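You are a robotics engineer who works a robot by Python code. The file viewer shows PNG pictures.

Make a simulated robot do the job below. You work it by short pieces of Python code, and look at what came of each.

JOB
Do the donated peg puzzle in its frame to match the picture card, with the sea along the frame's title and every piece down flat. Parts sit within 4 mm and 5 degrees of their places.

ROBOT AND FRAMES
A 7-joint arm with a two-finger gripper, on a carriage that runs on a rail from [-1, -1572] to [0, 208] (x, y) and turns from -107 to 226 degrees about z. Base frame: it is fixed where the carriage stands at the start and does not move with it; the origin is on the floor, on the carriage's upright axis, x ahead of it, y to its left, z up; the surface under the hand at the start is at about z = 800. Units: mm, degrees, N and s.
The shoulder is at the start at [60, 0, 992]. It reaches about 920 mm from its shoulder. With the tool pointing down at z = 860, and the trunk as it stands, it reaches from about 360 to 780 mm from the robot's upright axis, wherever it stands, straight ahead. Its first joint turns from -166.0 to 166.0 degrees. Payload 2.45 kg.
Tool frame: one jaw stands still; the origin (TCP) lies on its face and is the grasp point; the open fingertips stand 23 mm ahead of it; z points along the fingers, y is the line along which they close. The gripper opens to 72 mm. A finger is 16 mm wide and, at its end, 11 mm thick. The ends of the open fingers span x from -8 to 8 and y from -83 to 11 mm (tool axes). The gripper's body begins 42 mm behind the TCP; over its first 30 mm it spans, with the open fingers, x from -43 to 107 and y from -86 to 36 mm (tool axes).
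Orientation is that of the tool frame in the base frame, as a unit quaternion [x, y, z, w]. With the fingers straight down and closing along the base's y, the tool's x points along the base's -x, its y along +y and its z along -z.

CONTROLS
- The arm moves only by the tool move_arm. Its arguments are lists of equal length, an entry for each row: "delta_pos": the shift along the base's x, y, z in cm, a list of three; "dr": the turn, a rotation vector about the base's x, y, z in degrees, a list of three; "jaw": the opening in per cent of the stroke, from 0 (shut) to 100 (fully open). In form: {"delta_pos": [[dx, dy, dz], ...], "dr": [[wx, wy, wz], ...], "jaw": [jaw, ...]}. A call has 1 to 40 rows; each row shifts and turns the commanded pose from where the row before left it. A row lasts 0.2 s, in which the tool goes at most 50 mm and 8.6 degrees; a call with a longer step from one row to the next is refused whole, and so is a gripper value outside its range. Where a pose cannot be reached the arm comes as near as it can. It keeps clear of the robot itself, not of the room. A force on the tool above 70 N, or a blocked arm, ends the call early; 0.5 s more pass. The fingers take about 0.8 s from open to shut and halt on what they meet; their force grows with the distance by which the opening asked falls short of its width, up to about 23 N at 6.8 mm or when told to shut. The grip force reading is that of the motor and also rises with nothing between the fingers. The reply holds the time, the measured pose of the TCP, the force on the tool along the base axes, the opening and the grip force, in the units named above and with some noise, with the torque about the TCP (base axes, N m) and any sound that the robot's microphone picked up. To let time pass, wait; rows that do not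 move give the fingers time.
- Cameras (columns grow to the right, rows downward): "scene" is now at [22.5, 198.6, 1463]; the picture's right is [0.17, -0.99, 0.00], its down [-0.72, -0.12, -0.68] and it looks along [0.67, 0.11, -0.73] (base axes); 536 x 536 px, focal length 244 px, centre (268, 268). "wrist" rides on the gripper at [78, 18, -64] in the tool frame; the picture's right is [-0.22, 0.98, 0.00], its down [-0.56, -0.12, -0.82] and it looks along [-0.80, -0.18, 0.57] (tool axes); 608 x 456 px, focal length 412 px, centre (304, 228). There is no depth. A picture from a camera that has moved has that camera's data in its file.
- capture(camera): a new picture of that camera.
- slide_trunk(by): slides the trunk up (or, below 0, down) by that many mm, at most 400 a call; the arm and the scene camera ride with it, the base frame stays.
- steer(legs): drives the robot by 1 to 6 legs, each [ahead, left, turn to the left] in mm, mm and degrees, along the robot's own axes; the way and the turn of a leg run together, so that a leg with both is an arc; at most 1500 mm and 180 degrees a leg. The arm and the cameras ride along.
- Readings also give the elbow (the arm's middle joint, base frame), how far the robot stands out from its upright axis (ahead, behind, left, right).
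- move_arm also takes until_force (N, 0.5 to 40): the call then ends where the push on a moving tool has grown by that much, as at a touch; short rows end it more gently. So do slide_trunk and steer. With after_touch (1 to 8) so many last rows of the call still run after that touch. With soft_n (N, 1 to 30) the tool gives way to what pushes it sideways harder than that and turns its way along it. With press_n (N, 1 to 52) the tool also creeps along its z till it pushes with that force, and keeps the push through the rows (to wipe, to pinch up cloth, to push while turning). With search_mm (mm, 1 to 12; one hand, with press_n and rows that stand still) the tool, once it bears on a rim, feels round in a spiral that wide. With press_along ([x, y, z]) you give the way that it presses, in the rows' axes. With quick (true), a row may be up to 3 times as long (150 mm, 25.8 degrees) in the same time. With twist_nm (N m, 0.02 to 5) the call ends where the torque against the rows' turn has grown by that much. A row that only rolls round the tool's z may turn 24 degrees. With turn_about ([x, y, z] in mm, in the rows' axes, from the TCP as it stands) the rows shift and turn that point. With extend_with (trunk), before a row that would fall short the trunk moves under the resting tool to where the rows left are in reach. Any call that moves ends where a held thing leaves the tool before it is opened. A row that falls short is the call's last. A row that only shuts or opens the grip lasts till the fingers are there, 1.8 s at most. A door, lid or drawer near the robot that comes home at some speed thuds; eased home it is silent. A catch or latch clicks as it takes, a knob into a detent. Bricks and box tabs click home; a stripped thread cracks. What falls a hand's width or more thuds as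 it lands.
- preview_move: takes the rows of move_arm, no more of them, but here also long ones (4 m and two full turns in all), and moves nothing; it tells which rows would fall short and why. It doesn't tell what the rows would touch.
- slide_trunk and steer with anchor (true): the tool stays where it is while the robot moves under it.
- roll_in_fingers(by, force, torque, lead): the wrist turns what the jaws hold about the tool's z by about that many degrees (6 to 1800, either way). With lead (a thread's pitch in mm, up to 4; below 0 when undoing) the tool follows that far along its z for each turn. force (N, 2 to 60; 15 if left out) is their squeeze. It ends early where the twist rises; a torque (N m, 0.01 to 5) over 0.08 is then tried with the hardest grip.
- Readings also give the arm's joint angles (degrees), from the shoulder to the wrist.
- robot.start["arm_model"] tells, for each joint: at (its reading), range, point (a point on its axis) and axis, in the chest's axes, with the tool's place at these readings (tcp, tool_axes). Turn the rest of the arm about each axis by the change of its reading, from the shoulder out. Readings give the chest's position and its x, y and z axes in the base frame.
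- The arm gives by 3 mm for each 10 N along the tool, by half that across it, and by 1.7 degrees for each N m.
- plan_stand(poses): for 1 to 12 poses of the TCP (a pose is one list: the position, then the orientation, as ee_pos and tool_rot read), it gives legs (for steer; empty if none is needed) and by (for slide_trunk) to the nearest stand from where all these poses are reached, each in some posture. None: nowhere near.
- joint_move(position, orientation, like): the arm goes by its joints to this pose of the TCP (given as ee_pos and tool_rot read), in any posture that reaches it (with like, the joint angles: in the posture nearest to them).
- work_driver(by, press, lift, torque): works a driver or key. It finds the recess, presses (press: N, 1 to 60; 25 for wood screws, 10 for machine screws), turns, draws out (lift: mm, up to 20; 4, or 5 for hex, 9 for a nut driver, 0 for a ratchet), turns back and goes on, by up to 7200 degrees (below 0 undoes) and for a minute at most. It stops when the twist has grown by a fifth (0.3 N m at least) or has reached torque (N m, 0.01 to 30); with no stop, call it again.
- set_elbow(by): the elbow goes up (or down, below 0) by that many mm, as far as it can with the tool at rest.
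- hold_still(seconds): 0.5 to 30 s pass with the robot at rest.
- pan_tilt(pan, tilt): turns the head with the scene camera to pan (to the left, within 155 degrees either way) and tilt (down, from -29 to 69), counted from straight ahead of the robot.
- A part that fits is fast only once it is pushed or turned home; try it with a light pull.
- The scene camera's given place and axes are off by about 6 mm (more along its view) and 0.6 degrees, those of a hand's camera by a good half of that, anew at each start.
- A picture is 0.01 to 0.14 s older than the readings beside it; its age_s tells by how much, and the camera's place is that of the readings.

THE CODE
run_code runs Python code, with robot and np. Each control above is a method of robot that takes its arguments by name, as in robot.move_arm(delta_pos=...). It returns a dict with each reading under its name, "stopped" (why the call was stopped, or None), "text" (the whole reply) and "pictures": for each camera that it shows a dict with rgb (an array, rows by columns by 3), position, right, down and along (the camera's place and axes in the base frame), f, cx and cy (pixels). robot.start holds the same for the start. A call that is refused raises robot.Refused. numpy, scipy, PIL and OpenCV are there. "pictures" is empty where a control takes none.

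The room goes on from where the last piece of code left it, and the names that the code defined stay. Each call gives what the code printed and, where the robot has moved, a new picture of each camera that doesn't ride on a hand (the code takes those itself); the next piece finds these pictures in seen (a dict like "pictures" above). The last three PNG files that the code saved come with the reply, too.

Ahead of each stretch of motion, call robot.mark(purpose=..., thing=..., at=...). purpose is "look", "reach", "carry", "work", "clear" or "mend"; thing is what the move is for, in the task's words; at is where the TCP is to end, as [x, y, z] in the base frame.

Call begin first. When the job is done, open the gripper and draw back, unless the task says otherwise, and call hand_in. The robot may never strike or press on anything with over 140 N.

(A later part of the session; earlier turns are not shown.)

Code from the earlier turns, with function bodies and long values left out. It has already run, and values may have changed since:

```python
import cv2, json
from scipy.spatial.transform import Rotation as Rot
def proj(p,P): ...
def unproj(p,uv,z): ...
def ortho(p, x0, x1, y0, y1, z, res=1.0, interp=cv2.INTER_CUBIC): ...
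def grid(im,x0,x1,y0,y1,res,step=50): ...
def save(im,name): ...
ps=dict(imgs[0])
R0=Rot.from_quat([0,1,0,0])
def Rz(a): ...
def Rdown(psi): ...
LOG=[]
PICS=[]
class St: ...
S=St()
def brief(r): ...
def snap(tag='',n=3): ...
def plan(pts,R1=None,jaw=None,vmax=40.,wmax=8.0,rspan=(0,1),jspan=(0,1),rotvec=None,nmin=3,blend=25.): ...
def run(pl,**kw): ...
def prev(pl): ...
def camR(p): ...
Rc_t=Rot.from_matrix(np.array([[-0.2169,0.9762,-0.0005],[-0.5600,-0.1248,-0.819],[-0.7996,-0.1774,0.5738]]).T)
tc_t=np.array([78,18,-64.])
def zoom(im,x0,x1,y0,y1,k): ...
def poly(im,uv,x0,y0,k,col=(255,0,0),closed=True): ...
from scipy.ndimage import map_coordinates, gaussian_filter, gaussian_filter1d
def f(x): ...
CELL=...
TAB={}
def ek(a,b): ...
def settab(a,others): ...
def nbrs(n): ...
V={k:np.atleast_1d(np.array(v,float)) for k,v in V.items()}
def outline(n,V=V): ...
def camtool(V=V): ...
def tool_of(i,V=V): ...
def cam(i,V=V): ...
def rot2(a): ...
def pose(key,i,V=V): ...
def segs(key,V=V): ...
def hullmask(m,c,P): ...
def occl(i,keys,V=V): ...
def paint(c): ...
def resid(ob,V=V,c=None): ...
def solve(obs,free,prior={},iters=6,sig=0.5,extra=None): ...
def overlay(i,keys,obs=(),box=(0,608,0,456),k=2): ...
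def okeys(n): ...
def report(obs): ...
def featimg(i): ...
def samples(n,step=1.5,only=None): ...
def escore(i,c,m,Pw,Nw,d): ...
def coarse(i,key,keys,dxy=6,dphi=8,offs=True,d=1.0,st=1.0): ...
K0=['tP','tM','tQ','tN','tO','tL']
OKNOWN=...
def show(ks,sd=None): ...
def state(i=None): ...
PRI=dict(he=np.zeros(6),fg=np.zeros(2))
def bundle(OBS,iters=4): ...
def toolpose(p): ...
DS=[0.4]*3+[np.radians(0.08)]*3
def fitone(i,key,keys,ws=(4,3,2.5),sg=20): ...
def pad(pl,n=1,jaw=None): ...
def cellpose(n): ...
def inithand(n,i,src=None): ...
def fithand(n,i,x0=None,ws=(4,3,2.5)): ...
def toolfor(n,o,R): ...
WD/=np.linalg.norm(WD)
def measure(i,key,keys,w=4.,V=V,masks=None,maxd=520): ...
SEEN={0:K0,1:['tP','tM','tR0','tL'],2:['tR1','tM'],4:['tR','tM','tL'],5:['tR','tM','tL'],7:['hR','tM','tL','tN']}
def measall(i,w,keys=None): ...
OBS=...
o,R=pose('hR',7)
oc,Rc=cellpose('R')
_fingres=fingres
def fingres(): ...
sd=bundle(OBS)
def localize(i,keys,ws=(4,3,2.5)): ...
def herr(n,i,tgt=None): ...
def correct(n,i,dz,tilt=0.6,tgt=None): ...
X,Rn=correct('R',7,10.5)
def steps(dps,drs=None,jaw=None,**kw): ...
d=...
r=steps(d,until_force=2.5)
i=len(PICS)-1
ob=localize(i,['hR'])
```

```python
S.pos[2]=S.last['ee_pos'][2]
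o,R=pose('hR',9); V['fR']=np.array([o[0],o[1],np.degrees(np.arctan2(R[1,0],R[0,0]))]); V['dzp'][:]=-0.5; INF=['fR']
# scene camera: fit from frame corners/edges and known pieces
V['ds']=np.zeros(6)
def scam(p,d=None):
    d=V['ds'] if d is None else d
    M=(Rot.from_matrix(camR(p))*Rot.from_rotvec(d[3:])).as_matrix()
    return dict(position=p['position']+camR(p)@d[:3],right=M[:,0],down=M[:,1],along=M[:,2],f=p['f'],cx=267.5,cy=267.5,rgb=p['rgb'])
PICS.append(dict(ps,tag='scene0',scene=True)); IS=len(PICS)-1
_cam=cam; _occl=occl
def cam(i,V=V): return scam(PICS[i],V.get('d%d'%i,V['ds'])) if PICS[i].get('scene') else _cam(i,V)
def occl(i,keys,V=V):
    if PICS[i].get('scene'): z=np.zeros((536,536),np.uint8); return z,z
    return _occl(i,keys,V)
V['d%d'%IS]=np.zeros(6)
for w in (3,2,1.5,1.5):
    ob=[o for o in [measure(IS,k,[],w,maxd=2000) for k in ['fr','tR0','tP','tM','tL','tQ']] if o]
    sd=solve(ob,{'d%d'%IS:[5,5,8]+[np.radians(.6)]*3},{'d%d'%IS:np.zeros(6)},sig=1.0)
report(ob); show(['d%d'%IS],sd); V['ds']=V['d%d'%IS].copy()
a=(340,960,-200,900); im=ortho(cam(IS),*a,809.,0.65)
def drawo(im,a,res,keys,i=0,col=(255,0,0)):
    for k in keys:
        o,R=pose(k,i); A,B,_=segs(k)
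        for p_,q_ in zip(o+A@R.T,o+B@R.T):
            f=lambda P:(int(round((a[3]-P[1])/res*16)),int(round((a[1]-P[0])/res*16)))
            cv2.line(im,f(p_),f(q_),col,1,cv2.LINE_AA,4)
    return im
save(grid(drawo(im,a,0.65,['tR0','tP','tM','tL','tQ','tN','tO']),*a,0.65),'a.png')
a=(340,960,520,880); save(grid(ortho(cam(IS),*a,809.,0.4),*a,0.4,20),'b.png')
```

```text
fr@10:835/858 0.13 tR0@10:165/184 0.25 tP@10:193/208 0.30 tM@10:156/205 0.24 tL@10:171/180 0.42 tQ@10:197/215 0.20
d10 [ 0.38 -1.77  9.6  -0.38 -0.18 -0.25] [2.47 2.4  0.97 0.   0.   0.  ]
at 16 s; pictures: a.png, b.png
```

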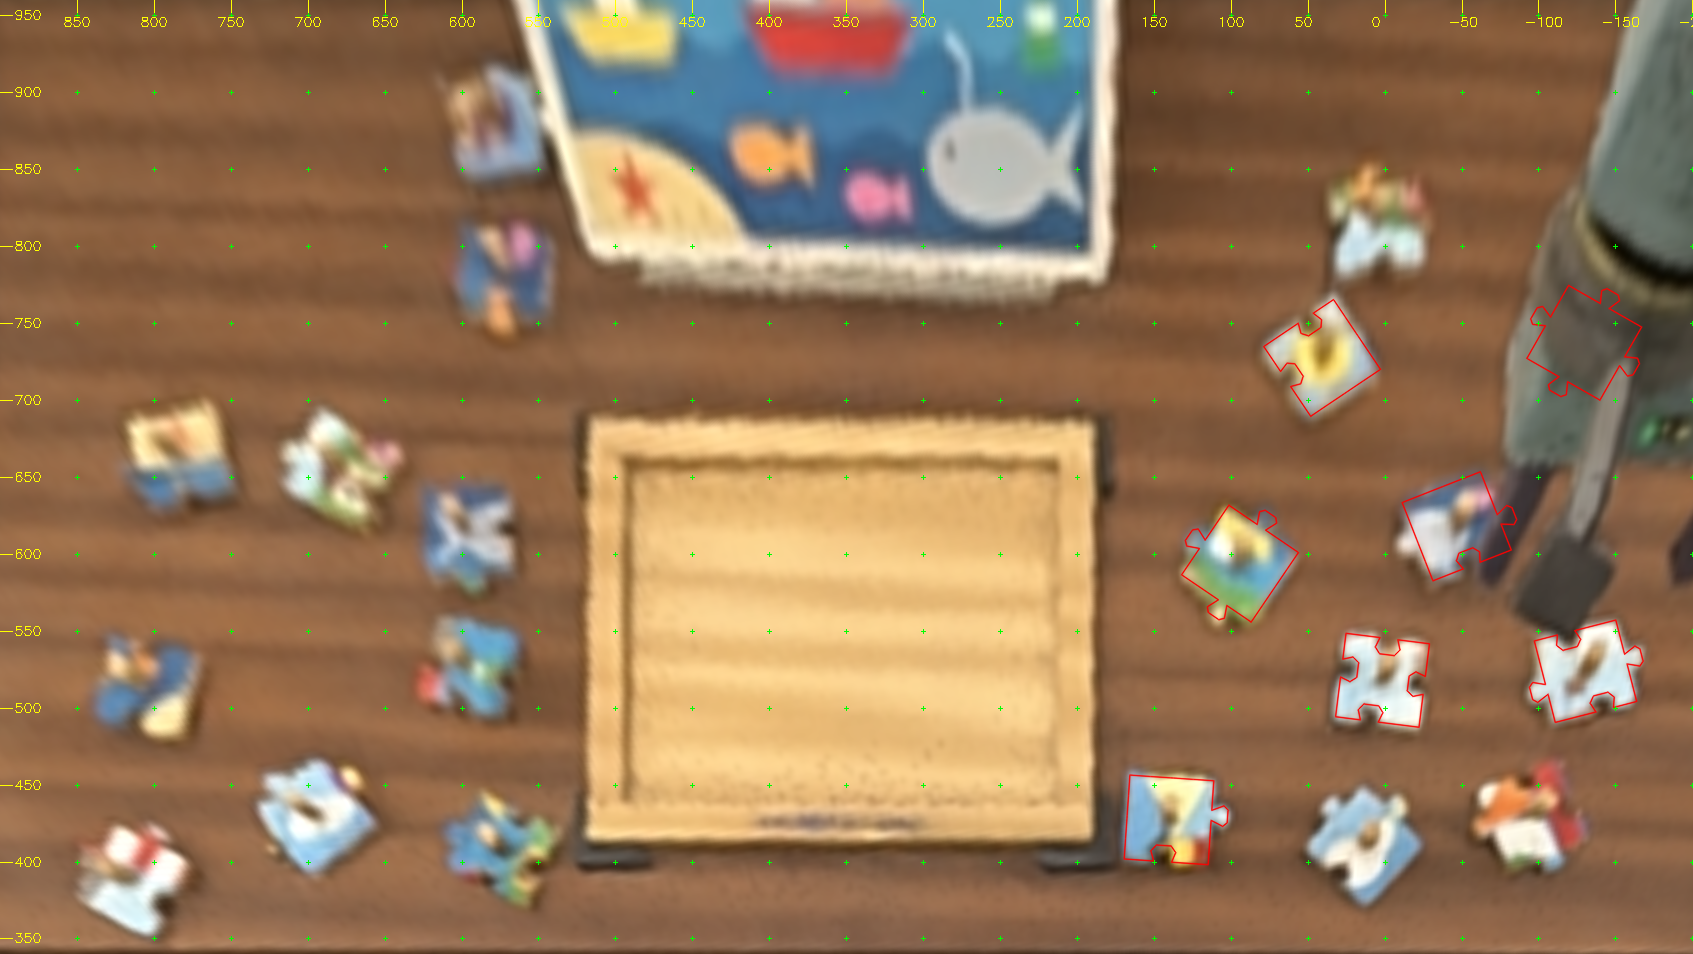

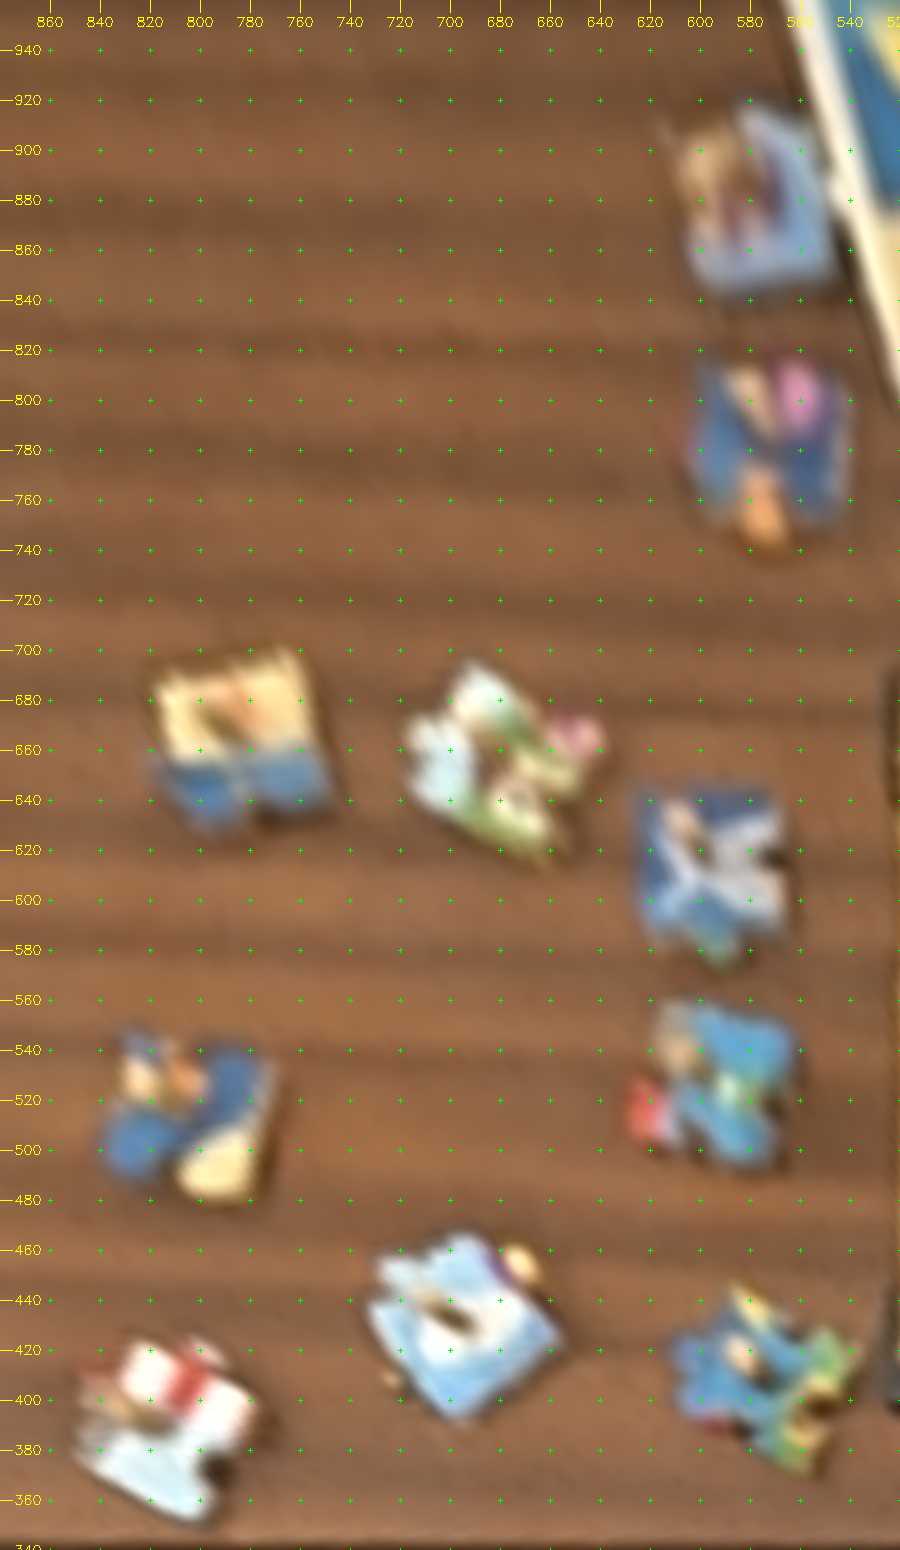

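```python
for i in (0,1,2,4,5,7,8,9):
    p=PICS[i]; Ra=Rot.from_matrix(camR(p))*Rc_t.inv(); ct=p['position']-Ra.apply(tc_t)
    print(i,'cam-ee',ct-p['ee'],'in tool',Ra.inv().apply(ct-p['ee']),'cmd-ee',p['cmd'][0]-p['ee'],'d',V['d%d'%i][:3])
for k in ('AS','HL'): TAB.pop(k,None)
settab('S','ARP'); settab('H','LK'); settab('A','HQ'); settab('N','E'); settab('E','F'); settab('J','F'); settab('D','K')
for n,v in dict(H=(411,13,-135),S=(430,696,-140),A=(876,580,190),B=(782,572,88),C=(664,784,193),D=(654,680,58),E=(614,597,180),F=(526,592,78),G=(515,805,78),I=(410,574,-115),J=(387,812,-117),K=(812,4,185),T=(428,-92,150)).items(): V['t'+n]=np.array(v,float)
a=(340,920,-180,880); im=ortho(cam(IS),*a,809.,0.6)
ONT=['t'+n for n in CELL if n!='R']
save(drawo(im,a,0.6,ONT),'a.png')
a=(370,480,-150,70); save(grid(ortho(cam(IS),*a,809.,0.15),*a,0.15,20),'b.png')
```

```text
0 cam-ee [0.62 0.66 0.54] in tool [-0.62  0.66 -0.54] cmd-ee [0. 0. 0.] d [ 0.04 -0.22  0.08]
1 cam-ee [ 2.29 -0.46  1.85] in tool [-1.28 -1.95 -1.85] cmd-ee [1.7  2.39 0.1 ] d [0.38 0.2  0.11]
2 cam-ee [1.02 1.09 1.28] in tool [-1.48  0.05 -1.29] cmd-ee [0.06 1.14 1.2 ] d [0.18 0.03 0.5 ]
4 cam-ee [ 0.83 -0.42  1.34] in tool [-0.29 -0.89 -1.33] cmd-ee [-0.09  1.09  0.3 ] d [-0.28  0.05 -0.49]
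5 cam-ee [ 0.92 -0.22  1.87] in tool [-0.49 -0.81 -1.87] cmd-ee [-0.37  0.72  0.74] d [-0.49 -0.02  0.29]
7 cam-ee [-0.87 -0.82  1.15] in tool [ 0.32 -1.14 -1.16] cmd-ee [-0.05 -0.51 -0.42] d [ 0.17 -0.05 -0.49]
8 cam-ee [-0.66  0.75  1.13] in tool [ 0.95  0.3  -1.13] cmd-ee [ 0.15  0.58 -1.43] d [-0.04  0.43 -0.5 ]
9 cam-ee [0.89 1.61 1.43] in tool [ 0.06  1.83 -1.44] cmd-ee [ 0.7  -0.27 -2.93] d [ 1.27 -0.14 -0.1 ]
at 16 s; pictures: a.png, b.png
```

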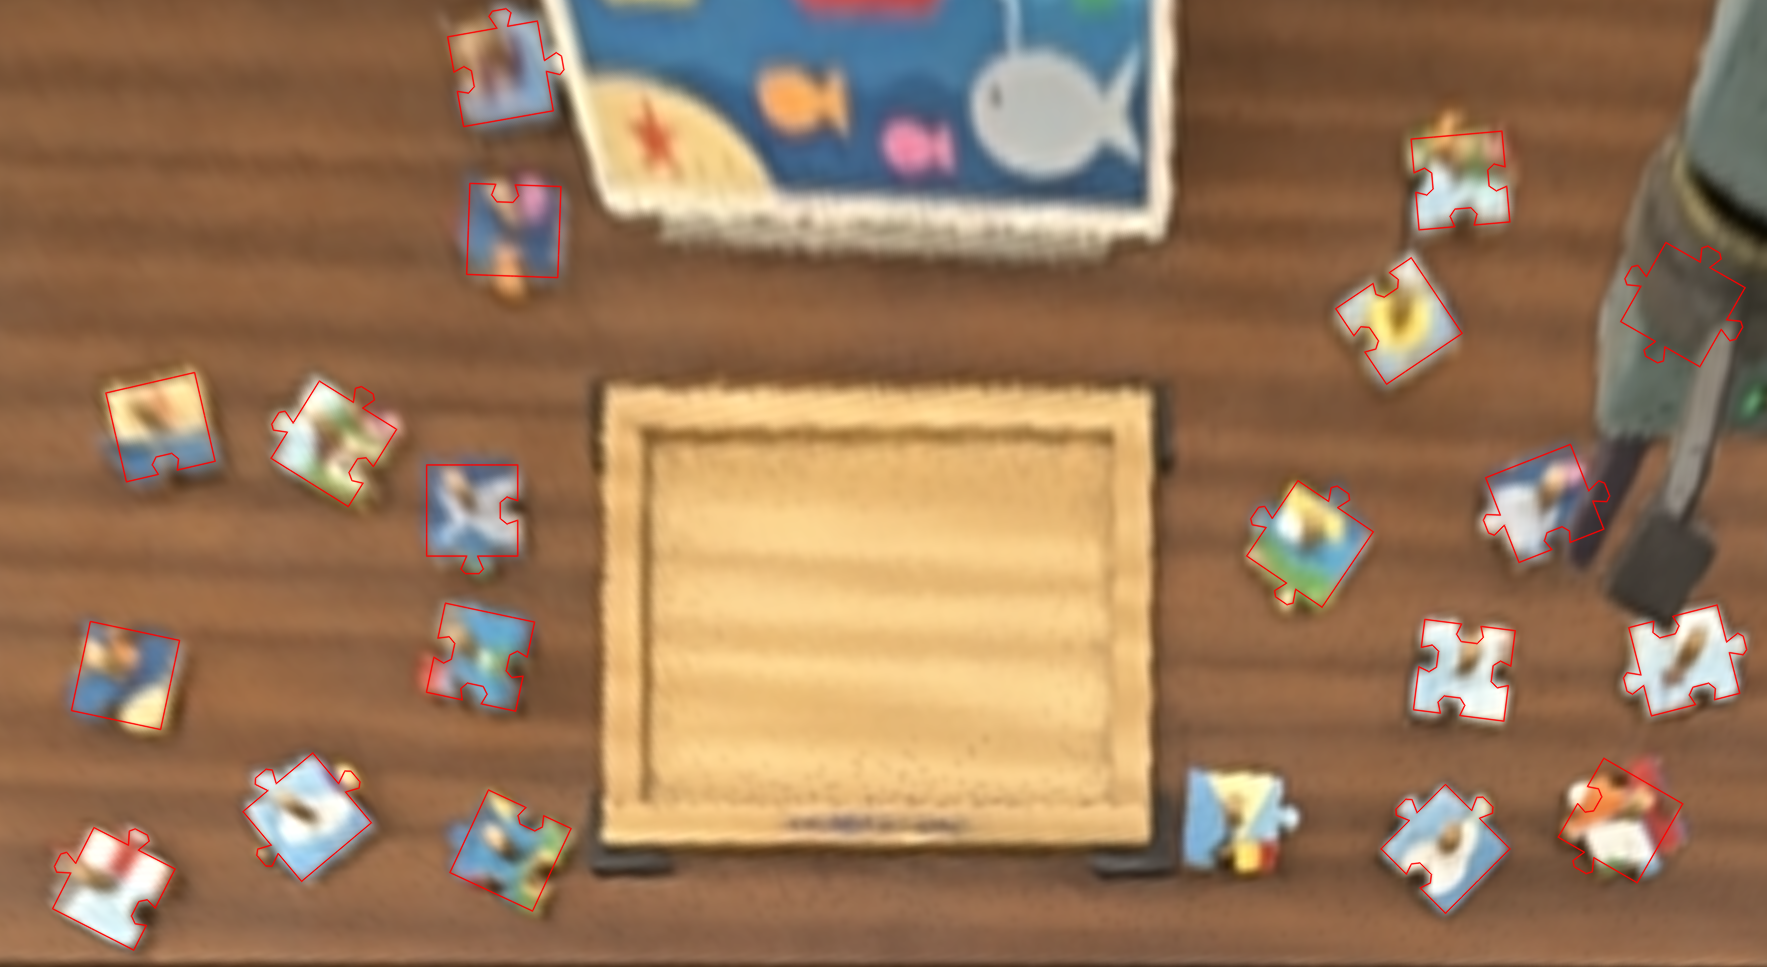

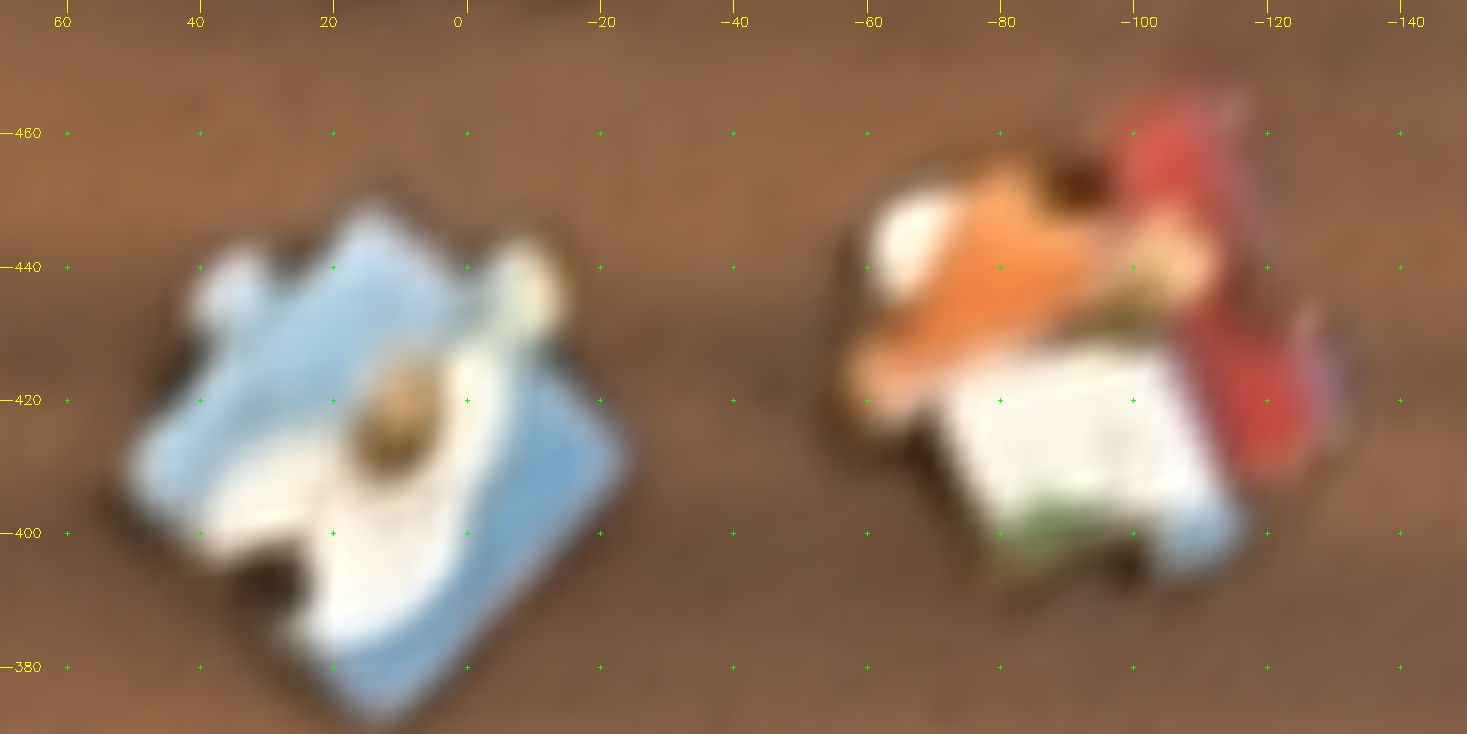

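```python
settab('I','T'); settab('K','I'); settab('B','GT')
V['tT'][:]=(429,-92,108)
OKNOWN|={'HL'} if False else set()
NM=dict(L='sun piece',H='left cloud piece',A='balloon piece',S='right cloud piece',R='lighthouse lamp piece',D='left houses piece',K='right houses piece',Q='balloon basket piece',P='sky piece beside the lighthouse',J='lighthouse tower piece',M='yellow boat piece',I='shore piece',T='sailboat piece',O='rock and spout piece',F='buoy piece',C='starfish corner piece',G='beach and fish piece',B='two fishes piece',N='whale head piece',E='whale tail corner piece')
JOPEN=38.
def Rgr(psi,tilt=0): return Rz(psi)*R0*Rot.from_euler('y',tilt,degrees=True)
def gpoint(tilt):
    th=np.radians(abs(tilt)); h=11+0.6*np.sin(th); k=(h-3.3+0.9*np.sin(th)-8*np.sin(th))/np.cos(th)
    return h,np.array([0,-7.8,23-k])
def graspgoal(n,Rt,tilt):
    h,g=gpoint(tilt); return np.r_[V['t'+n][:2],V['zt'][0]+h]-Rt.apply(g)
S.psi=(S.R*R0.inv()).as_rotvec(degrees=True)[2]; S.tilt=0.
def turner(R1,dpsi):
    """turn about the vertical by about dpsi (any size), the rest spread evenly"""
    Rs=S.R; rest=((Rz(dpsi)*Rs).inv()*R1).as_rotvec()
    return lambda u: Rz(dpsi*u)*Rs*Rot.from_rotvec(rest*u)
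def release(jaw=JOPEN):
    return steps([[0,0,0]],jaw=[jaw])
def tohover(n,psi,tilt=0,lift=38,via=(),zv=895,dz=27,purpose='reach',check=True):
    Rt=Rgr(psi,tilt); g=graspgoal(n,Rt,tilt); h=g+[0,0,dz]
    off=S.R.apply([0,1.2,0]); off[2]=0
    zv=max(zv-(0 if tilt==0 and S.tilt==0 else 0),S.pos[2]+lift)
    d=h-S.pos; d[2]=0; L=np.linalg.norm(d); d/=L
    pts=[np.r_[(S.pos+2*off)[:2],zv]]+list(via)+[np.r_[(h-d*min(25,L*0.3))[:2],zv],h]
    pl=plan(pts,turner(Rt,psi-S.psi),jaw=JOPEN,rspan=(0.16,0.92),blend=22,vmax=42)
    if check:
        t=robot.preview_move(**{a:b[:40] for a,b in pl[0].items()})['text']
        if 'every row is in reach' not in t: print(t); raise RuntimeError('reach')
    robot.mark(purpose=purpose,thing=NM[n],at=g.tolist())
    r=run(pad(pl,1)); S.psi=psi; S.tilt=tilt
    snap(n+'_hover'); return len(PICS)-1
def near(n,i,rad=330):
    c=cam(i); out=[]
    for k in ONT+INF:
        if k[1]==n: continue
        o,_=pose(k,i); d=o-c['position']
        if np.linalg.norm(d)<rad and d@c['along']>20:
            u=proj(c,o)
            if -120<u[0]<730 and -150<u[1]<480: out.append(k)
    return out
def findpiece(n,i,dxy=7,dphi=9):
    k='t'+n; keys=[k]+near(n,i); v0=V[k].copy()
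    coarse(i,k,keys,dxy=dxy,dphi=dphi)
    for w in (4,3,2.5):
        ob=measure(i,k,keys,w); fr={k:20,'d%d'%i:[1e-7,1e-7,0.6,1e-7,1e-7,1e-7]}; V.setdefault('d%d'%i,np.zeros(6))
        fr.update({x:(0.05 if x[1:] in OKNOWN else 3) for x in okeys(n)}); solve([ob],fr,{'d%d'%i:np.zeros(6)})
    report([ob]); print(k,V[k],'moved',V[k]-v0,{x:round(V[x][0],1) for x in okeys(n)})
    SEEN[i]=keys
    return ob,len(ob['si'])>0.7*ob['n0'] and np.median(np.abs(resid(ob)))<0.45
robot.mark(purpose='clear',thing=NM['R'],at=(S.pos+[0,0,40]).tolist())
release(); snap('R_rel'); irel=len(PICS)-1
i=tohover('P',0)
ob,ok=findpiece('P',i); print(ok)
save(overlay(i,SEEN[i]+['fr'],[ob]),'a.png'); save(overlay(irel,['fR','fr']),'b.png')
```

```text
t 17.0 pos [631.8, 246.3, 841.2] err [-0.7  0.3  0. ] rerr [-0.05 -0.08  0.13] F [-0.6, -1.1, 0.5] w 27.6 0.1 q [-28.3, 54.0, -9.0, 76.2, -6.8, 59.0, 32.4] stop None
t 19.7 pos [519.4, 8.6, 862.5] err [ 1.2 -0.9  0.3] rerr [ 0.23 -0.    0.11] F [-0.6, -0.6, 0.2] w 27.6 0.2 q [-0.8, 34.6, 0.1, 115.1, -8.5, 35.1, -8.6] stop None
tP@12:137/139 0.19
tP [518.9    1.49  82.8 ] moved [ 0.74 -0.2  -0.04] {'oPS': np.float64(-4.5), 'oPQ': np.float64(5.2), 'oOP': np.float64(-0.1), 'oJP': np.float64(-0.8)}
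True
at 20 s; pictures: scene, a.png, b.png
```

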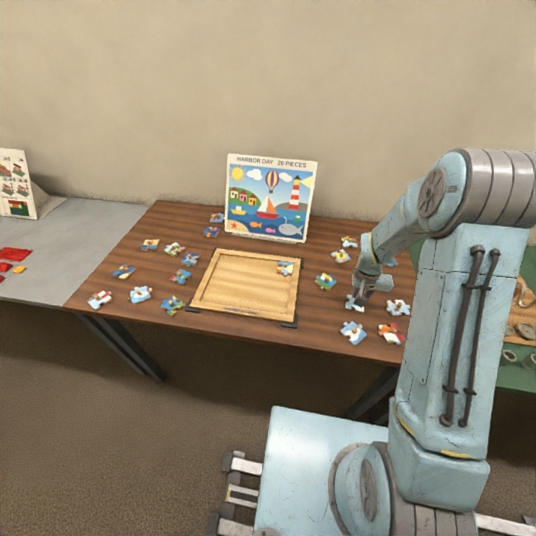

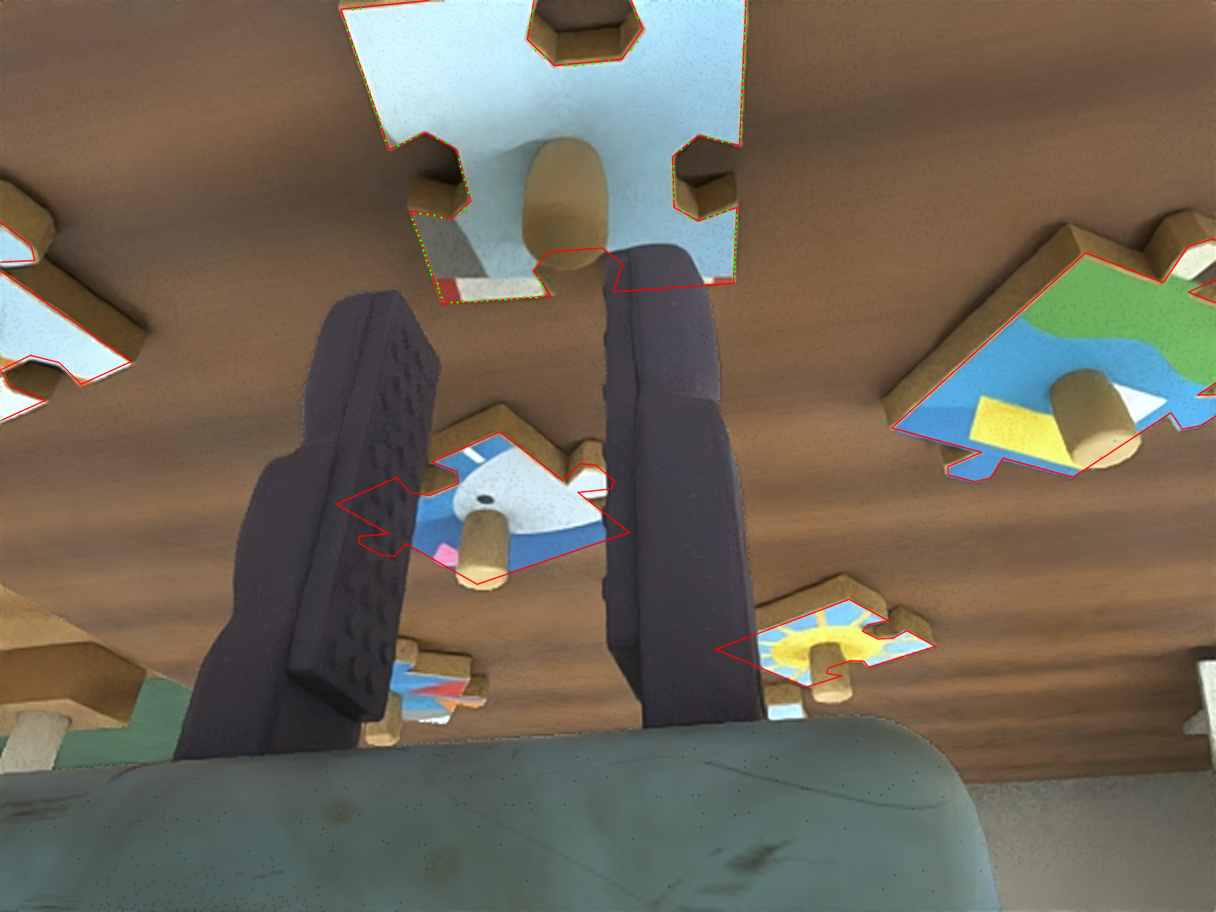

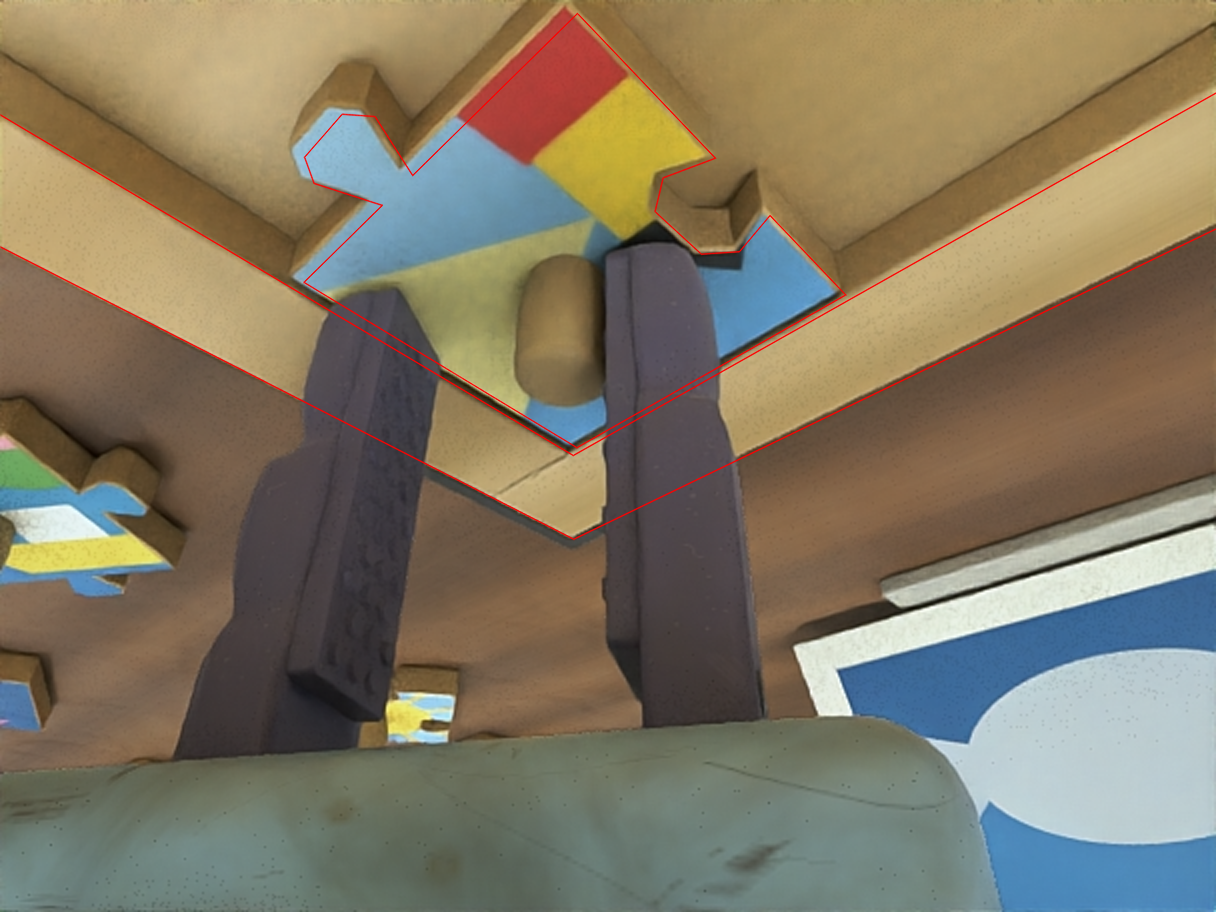

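```python
def sdist(P,poly):
    A=poly; B=np.roll(poly,-1,0); d=B-A; t=np.clip(((P[:,None]-A)*d).sum(2)/((d*d).sum(1)+1e-12),0,1)
    D=np.linalg.norm(P[:,None]-A-t[...,None]*d,axis=2).min(1)
    y=P[:,1:2]; x=P[:,0:1]; cr=((A[:,1]>y)!=(B[:,1]>y))&(x<(d[:,0]*(y-A[:,1])/(d[:,1]+1e-12)+A[:,0]))
    return np.where(cr.sum(1)%2==1,-D,D)
def gaps(n,x):
    """gaps (paint to paint; about 1.3 when ideal) of piece n at x,y,yaw to walls and placed pieces"""
    q,_=outline(n); P=np.r_[q,samples(n,3.)[0][:,:2]]@rot2(x[2])[:2,:2].T+x[:2]; out={}
    o,R=pose('fr',0); L=(P-o[:2])@R[:2,:2]; g=np.minimum(V['fd'][0]-np.abs(L[:,0]),V['fd'][1]-np.abs(L[:,1]))
    if g.min()<5: out['wall']=g
    for b in nbrs(n):
        if b and 'f'+b in INF:
            v=V['f'+b]; out[b]=sdist(P,outline(b)[0]@rot2(v[2])[:2,:2].T+v[:2])
    return out
from scipy.optimize import minimize
def target(n,wn=0.35):
    o,R=cellpose(n); x0=np.r_[o[:2],V['fr'][2]]
    def cost(d):
        g=gaps(n,x0+d); c=wn*(d[0]**2+d[1]**2+(d[2]*0.8)**2)
        for v in g.values(): c+=np.log1p(np.exp((1.3-(-0.2*np.log(np.exp(-np.clip(v,-3,9)/0.2).sum()/8)))/0.2))**2*0.04*2
        return c
    d=minimize(cost,np.zeros(3),method='Nelder-Mead',options=dict(xatol=0.02,fatol=1e-4,initial_simplex=np.r_[np.zeros((1,3)),0.4*np.eye(3)])).x
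    print('target off nominal',d,{k:round(float(v.min()),2) for k,v in gaps(n,x0+d).items()})
    return np.r_[o[:2]+d[:2],o[2]],Rz(x0[2]+d[2])
def heldx(n,i):
    o,R=pose('h'+n,i); return np.array([o[0],o[1],np.degrees(np.arctan2(R[1,0],R[0,0]))])
def grasp(n,i):
    t,Rt=tool_of(i); tgt=S.pos+(graspgoal(n,Rt,S.tilt)-t)
    r=run(pad(plan([np.r_[tgt[:2],tgt[2]+15],tgt],vmax=11,blend=8),1))
    snap(n+'_pre',1); j=len(PICS)-1; k='t'+n; v0=V[k].copy(); ob=fitone(j,k,[k],ws=(6,4,3))
    t,Rt=tool_of(j); e=Rt.inv().apply(graspgoal(n,Rt,S.tilt)-t); print('grip error (tool)',e); report([ob])
    if abs(e[0])>2.5 or not -3.5<e[1]<1.8 or np.median(np.abs(resid(ob)))>0.8 or len(ob['si'])<0.55*ob['n0']: raise RuntimeError('peg not where expected')
    r=steps([[0,0,0]],jaw=[0])
    if not 9.5<r['gripper_width']<14: raise RuntimeError('grip width')
    snap(n+'_grip'); j=len(PICS)-1; inithand(n,j); ONT.remove(k); OKNOWN.update(x[1:] for x in okeys(n) if False)
    return j
def wrap(a): return (a+180)%360-180
def carry(n,j,dpsi=None,dz=13,zv=None,via=(),check=True):
    o,R=target(n); ta,Ra=tool_of(j)
    oh,Rh=pose('h'+n,j); yaw=np.degrees(np.arctan2(Rh[1,0],Rh[0,0])); d0=wrap(R.as_rotvec(degrees=True)[2]-yaw)
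    if dpsi is not None: d0=d0+360*round((dpsi-d0)/360)
    Rcmd=Rz(d0)*S.R; t=o+[0,0,dz]-Rz(d0).apply(oh-ta)
    zv=zv or S.pos[2]+58
    d=t-S.pos; d[2]=0; d/=np.linalg.norm(d)
    pl=plan([np.r_[S.pos[:2],zv]]+list(via)+[np.r_[t[:2],zv],t],turner(Rcmd,d0),rspan=(0.14,0.86),blend=20,vmax=40)
    if check:
        tx=robot.preview_move(**{a:b[:40] for a,b in pl[0].items()})['text']
        if 'every row is in reach' not in tx: print(tx); raise RuntimeError('reach')
    robot.mark(purpose='carry',thing=NM[n],at=(t-[0,0,dz]).tolist())
    r=run(pad(pl,2)); S.psi+=d0
    return look(n,'above')
def look(n,tag,refit=False):
    snap(n+'_'+tag); i=len(PICS)-1; ob=fithand(n,i); keys=['h'+n]+near(n,i,260); SEEN[i]=keys
    obs=localize(i,keys); report(obs); show(['d%d'%i]); PICS[i]['obs']=obs+[ob]
    return i
def fitplaced(n,i):
    """after letting go: where the piece lies"""
    keys=['f'+n]+near(n,i,260); SEEN[i]=keys; localize(i,keys[1:]+[]) if False else None
    V.setdefault('d%d'%i,np.zeros(6)); v0=V['f'+n].copy()
    for w in (4,3,2.5):
        obs=[o for o in measall(i,w,keys) if o['key'][0]=='f']
        fr={'f'+n:5,'d%d'%i:[1,1,0.6]+[np.radians(0.12)]*3}; fr.update({x:0.3 for x in okeys(n)})
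        solve(obs,fr,{'d%d'%i:np.zeros(6)})
    report(obs); o,_=cellpose(n); sh=tool_of(i)[1].inv().apply(np.r_[(V['f'+n]-v0)[:2],0])
    print(n,'lies off nominal by',V['f'+n]-np.r_[o[:2],V['fr'][2]],'shift at release (tool)',sh,{k:round(float(v.min()),2) for k,v in gaps(n,V['f'+n]).items()})
    return obs
_=fitplaced('R',irel)
j=grasp('P',12); i=carry('P',j); tg=target('P'); herr('P',i,tg)
save(overlay(i,SEEN[i]+['fr'],PICS[i]['obs']),'a.png')
```

```text
fR@11:138/144 0.13 fr@11:107/108 0.19
R lies off nominal by [ 0.3  -0.23 -0.21] shift at release (tool) [ 0.04 -0.58  0.  ] {'wall': 0.98}
t 20.8 pos [518.7, 9.4, 836.2] err [ 1.1 -0.7  1. ] rerr [ 0.23 -0.    0.11] F [0.4, 0.0, 0.0] w 27.6 0.1 q [-1.0, 37.7, 0.1, 115.7, -7.4, 30.7, -7.3] stop None
grip error (tool) [-0.97 -0.29  0.92]
tP@13:127/127 0.35
t 21.8 pos [518.5, 9.2, 836.4] err [ 0.9 -0.9  1.2] rerr [-0.   -0.23 -0.  ] F [-0.2, -0.6, 0.0] w 11.8 22.9 q [-1.4, 37.7, -0.3, 115.7, -7.5, 30.6, -6.9] stop None
hP@14:115/117 0.19
hP [-0.52 -6.   26.12  0.66 -0.7   0.11] sd [0.11 0.05 0.15 0.38 0.27 0.15]
target off nominal [0. 0. 0.] {}
t 25.7 pos [580.9, 297.6, 853.7] err [ 1.3 -0.3  0.3] rerr [-0.09  0.08  0.04] F [-0.4, 0.6, 0.2] w 11.8 23.0 q [-43.3, 51.8, -23.3, 82.8, 8.1, 58.9, 79.8] stop None
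hP@15:116/116 0.18
hP [-0.73 -6.07 26.46  0.72 -1.05  0.28] sd [0.11 0.05 0.15 0.39 0.28 0.15]
fR@15:101/107 0.36 fr@15:175/175 0.21
d15 [ 0.39  0.67 -0.2  -0.05  0.09 -0.02] 
target off nominal [0. 0. 0.] {}
piece - place [ 1.52  0.25 12.79] turn [ 0.84 -0.85  0.17]
at 26 s; pictures: scene, a.png
```

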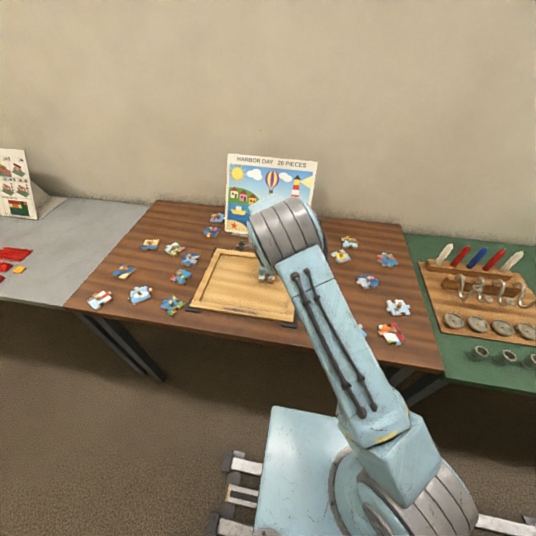

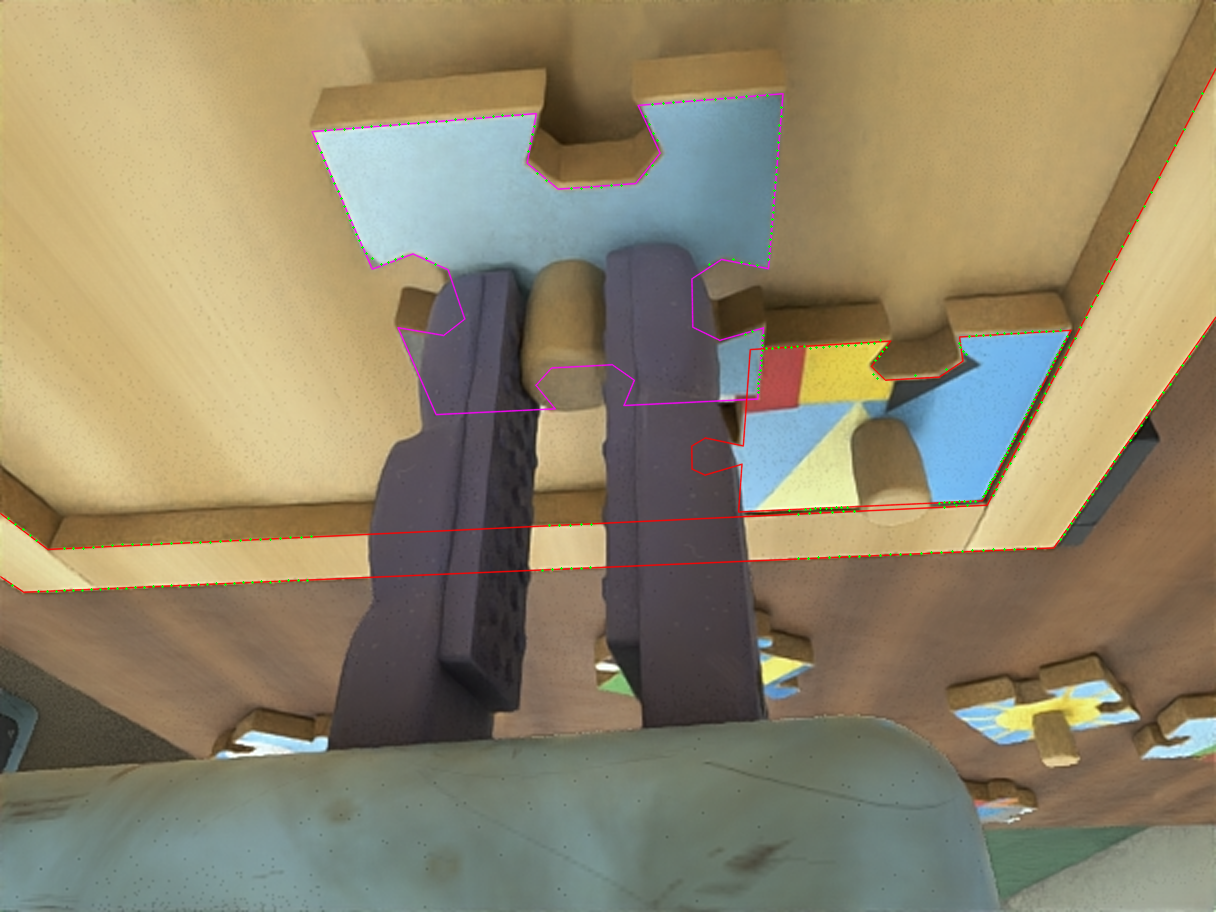

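```python
SEEN.pop(8,None)
V['tP0']=V['tP'].copy()
def rebuild(ids,w=2.5): return [o for i in ids for o in measall(i,w)]
SEEN[13]=['tP','tM','tN','tQ']; 
BIDS=[0,1,2,4,5,7,11,12,15]
def bundle(OBS,iters=4):
    free={}; pri=dict(PRI)
    for o in OBS:
        k=o['key']; free['d%d'%o['i']]=DS; pri['d%d'%o['i']]=np.zeros(6)
        if k!='fr':
            free[k]=20 if k[0]!='h' else [20,20,20,0.25,0.25,20]
            if k[0]=='h': pri[k]=V[k]*[1,1,1,0,0,1]
            free.update({x:5 for x in okeys(k[1])})
    free.update(a=2,tab=1,soc=1,zt=10,fr=10,fd=[5,5,3,1e-7],he=[3,3,3]+[0.006]*3,fg=0.7,dzp=2)
    return solve(OBS,free,pri,iters=iters,extra=fingres)
DS=[0.5]*3+[np.radians(0.08)]*3
import time
t0=time.time()
for rep in range(2):
    OBS=rebuild(BIDS); sd=bundle(OBS,3)
print(time.time()-t0)
report(OBS); show(['he','zt','dzp','a','tab','soc','fr','fd','hP','fR']+['d%d'%i for i in BIDS],sd)
herr('P',15)
im=overlay(15,[],box=(130,560,20,280),k=4)
for ob in OBS:
    if ob['i']==15:
        r=resid(ob)
        for u,nv,x in zip(ob['uv'],ob['nv'],r):
            poly(im,[u,u-nv*x*15],130,20,4,(255,0,0) if x>0 else (0,0,255),False)
save(im,'a.png')
```

```text
2.579854726791382
tP@0:199/200 0.25 tM@0:199/205 0.17 tQ@0:213/215 0.18 tN@0:120/120 0.11 tO@0:72/72 0.10 tL@0:89/89 0.15 fr@0:144/160 0.12 tP@1:105/105 0.18 tM@1:57/58 0.08 tR0@1:153/157 0.22 tL@1:132/133 0.19 fr@1:359/372 0.14 tR1@2:124/124 0.15 tM@2:89/90 0.25 fr@2:321/341 0.16 tR@4:151/154 0.19 tM@4:81/81 0.26 tL@4:85/85 0.27 fr@4:204/233 0.16 tR@5:138/144 0.26 tM@5:81/81 0.29 tL@5:77/77 0.25 fr@5:160/187 0.20 hR@7:132/137 0.17 tM@7:109/109 0.19 tL@7:10/10 0.05 tN@7:57/57 0.21 fr@7:94/94 0.16 fR@11:139/144 0.14 tM@11:104/104 0.21 fr@11:109/110 0.18 tP@12:138/140 0.18 tL@12:90/91 0.19 tQ@12:63/67 0.16 tM@12:137/137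 0.18 tN@12:78/85 0.13 hP@15:113/114 0.23 fR@15:100/106 0.17 fr@15:177/177 0.16
he [-0.57 -1.89  2.74  0.73  0.12 -0.02] [0.3  0.24 0.35 0.   0.   0.  ]
zt [809.18] [0.35]
dzp [-0.19] [0.21]
a [27.3] [0.04]
tab [ 3.26  6.66  7.73  4.13 10.55] [0.11 0.27 0.59 0.78 0.05]
soc [ 5.75  8.39  6.61  4.88 10.51] [0.11 0.11 0.23 0.28 0.06]
fr [545.43 352.32  -0.09 814.98] [0.43 0.39 0.09 0.34]
fd [112.57 140.65  21.77   9.  ] [0.17 0.21 0.05 0.  ]
hP [-0.6  -6.04 26.14 -0.01 -0.25  0.01] [0.27 0.18 0.34 0.22 0.2  0.17]
fR [629.04 240.34  -0.3 ] [0.32 0.35 0.12]
d0 [ 0.29 -0.31  0.16  0.01  0.04  0.02] [0.33 0.34 0.33 0.   0.   0.  ]
d1 [ 0.55  0.11  0.11 -0.02  0.01  0.02] [0.25 0.28 0.23 0.   0.   0.  ]
d2 [ 0.29 -0.05  0.5  -0.03  0.    0.02] [0.25 0.26 0.23 0.   0.   0.  ]
d4 [-0.31  0.08 -0.49  0.03  0.04  0.03] [0.23 0.23 0.2  0.   0.   0.  ]
d5 [-0.52  0.03  0.32  0.01  0.03 -0.01] [0.23 0.23 0.2  0.   0.   0.  ]
d7 [-0.05 -0.27 -0.49  0.02  0.04 -0.06] [0.29 0.32 0.26 0.   0.   0.  ]
d11 [ 0.54  0.08  0.25  0.01 -0.01  0.  ] [0.27 0.31 0.22 0.   0.   0.  ]
d12 [-0.59  0.13 -0.22  0.03 -0.09  0.01] [0.29 0.28 0.2  0.   0.   0.  ]
d15 [-0.2   0.2  -0.14 -0.01  0.04 -0.01] [0.38 0.33 0.24 0.   0.   0.  ]
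piece - place [ 1.35  0.17 12.65] turn [ 0.16 -0.1  -0.16]
at 26 s; pictures: a.png
```

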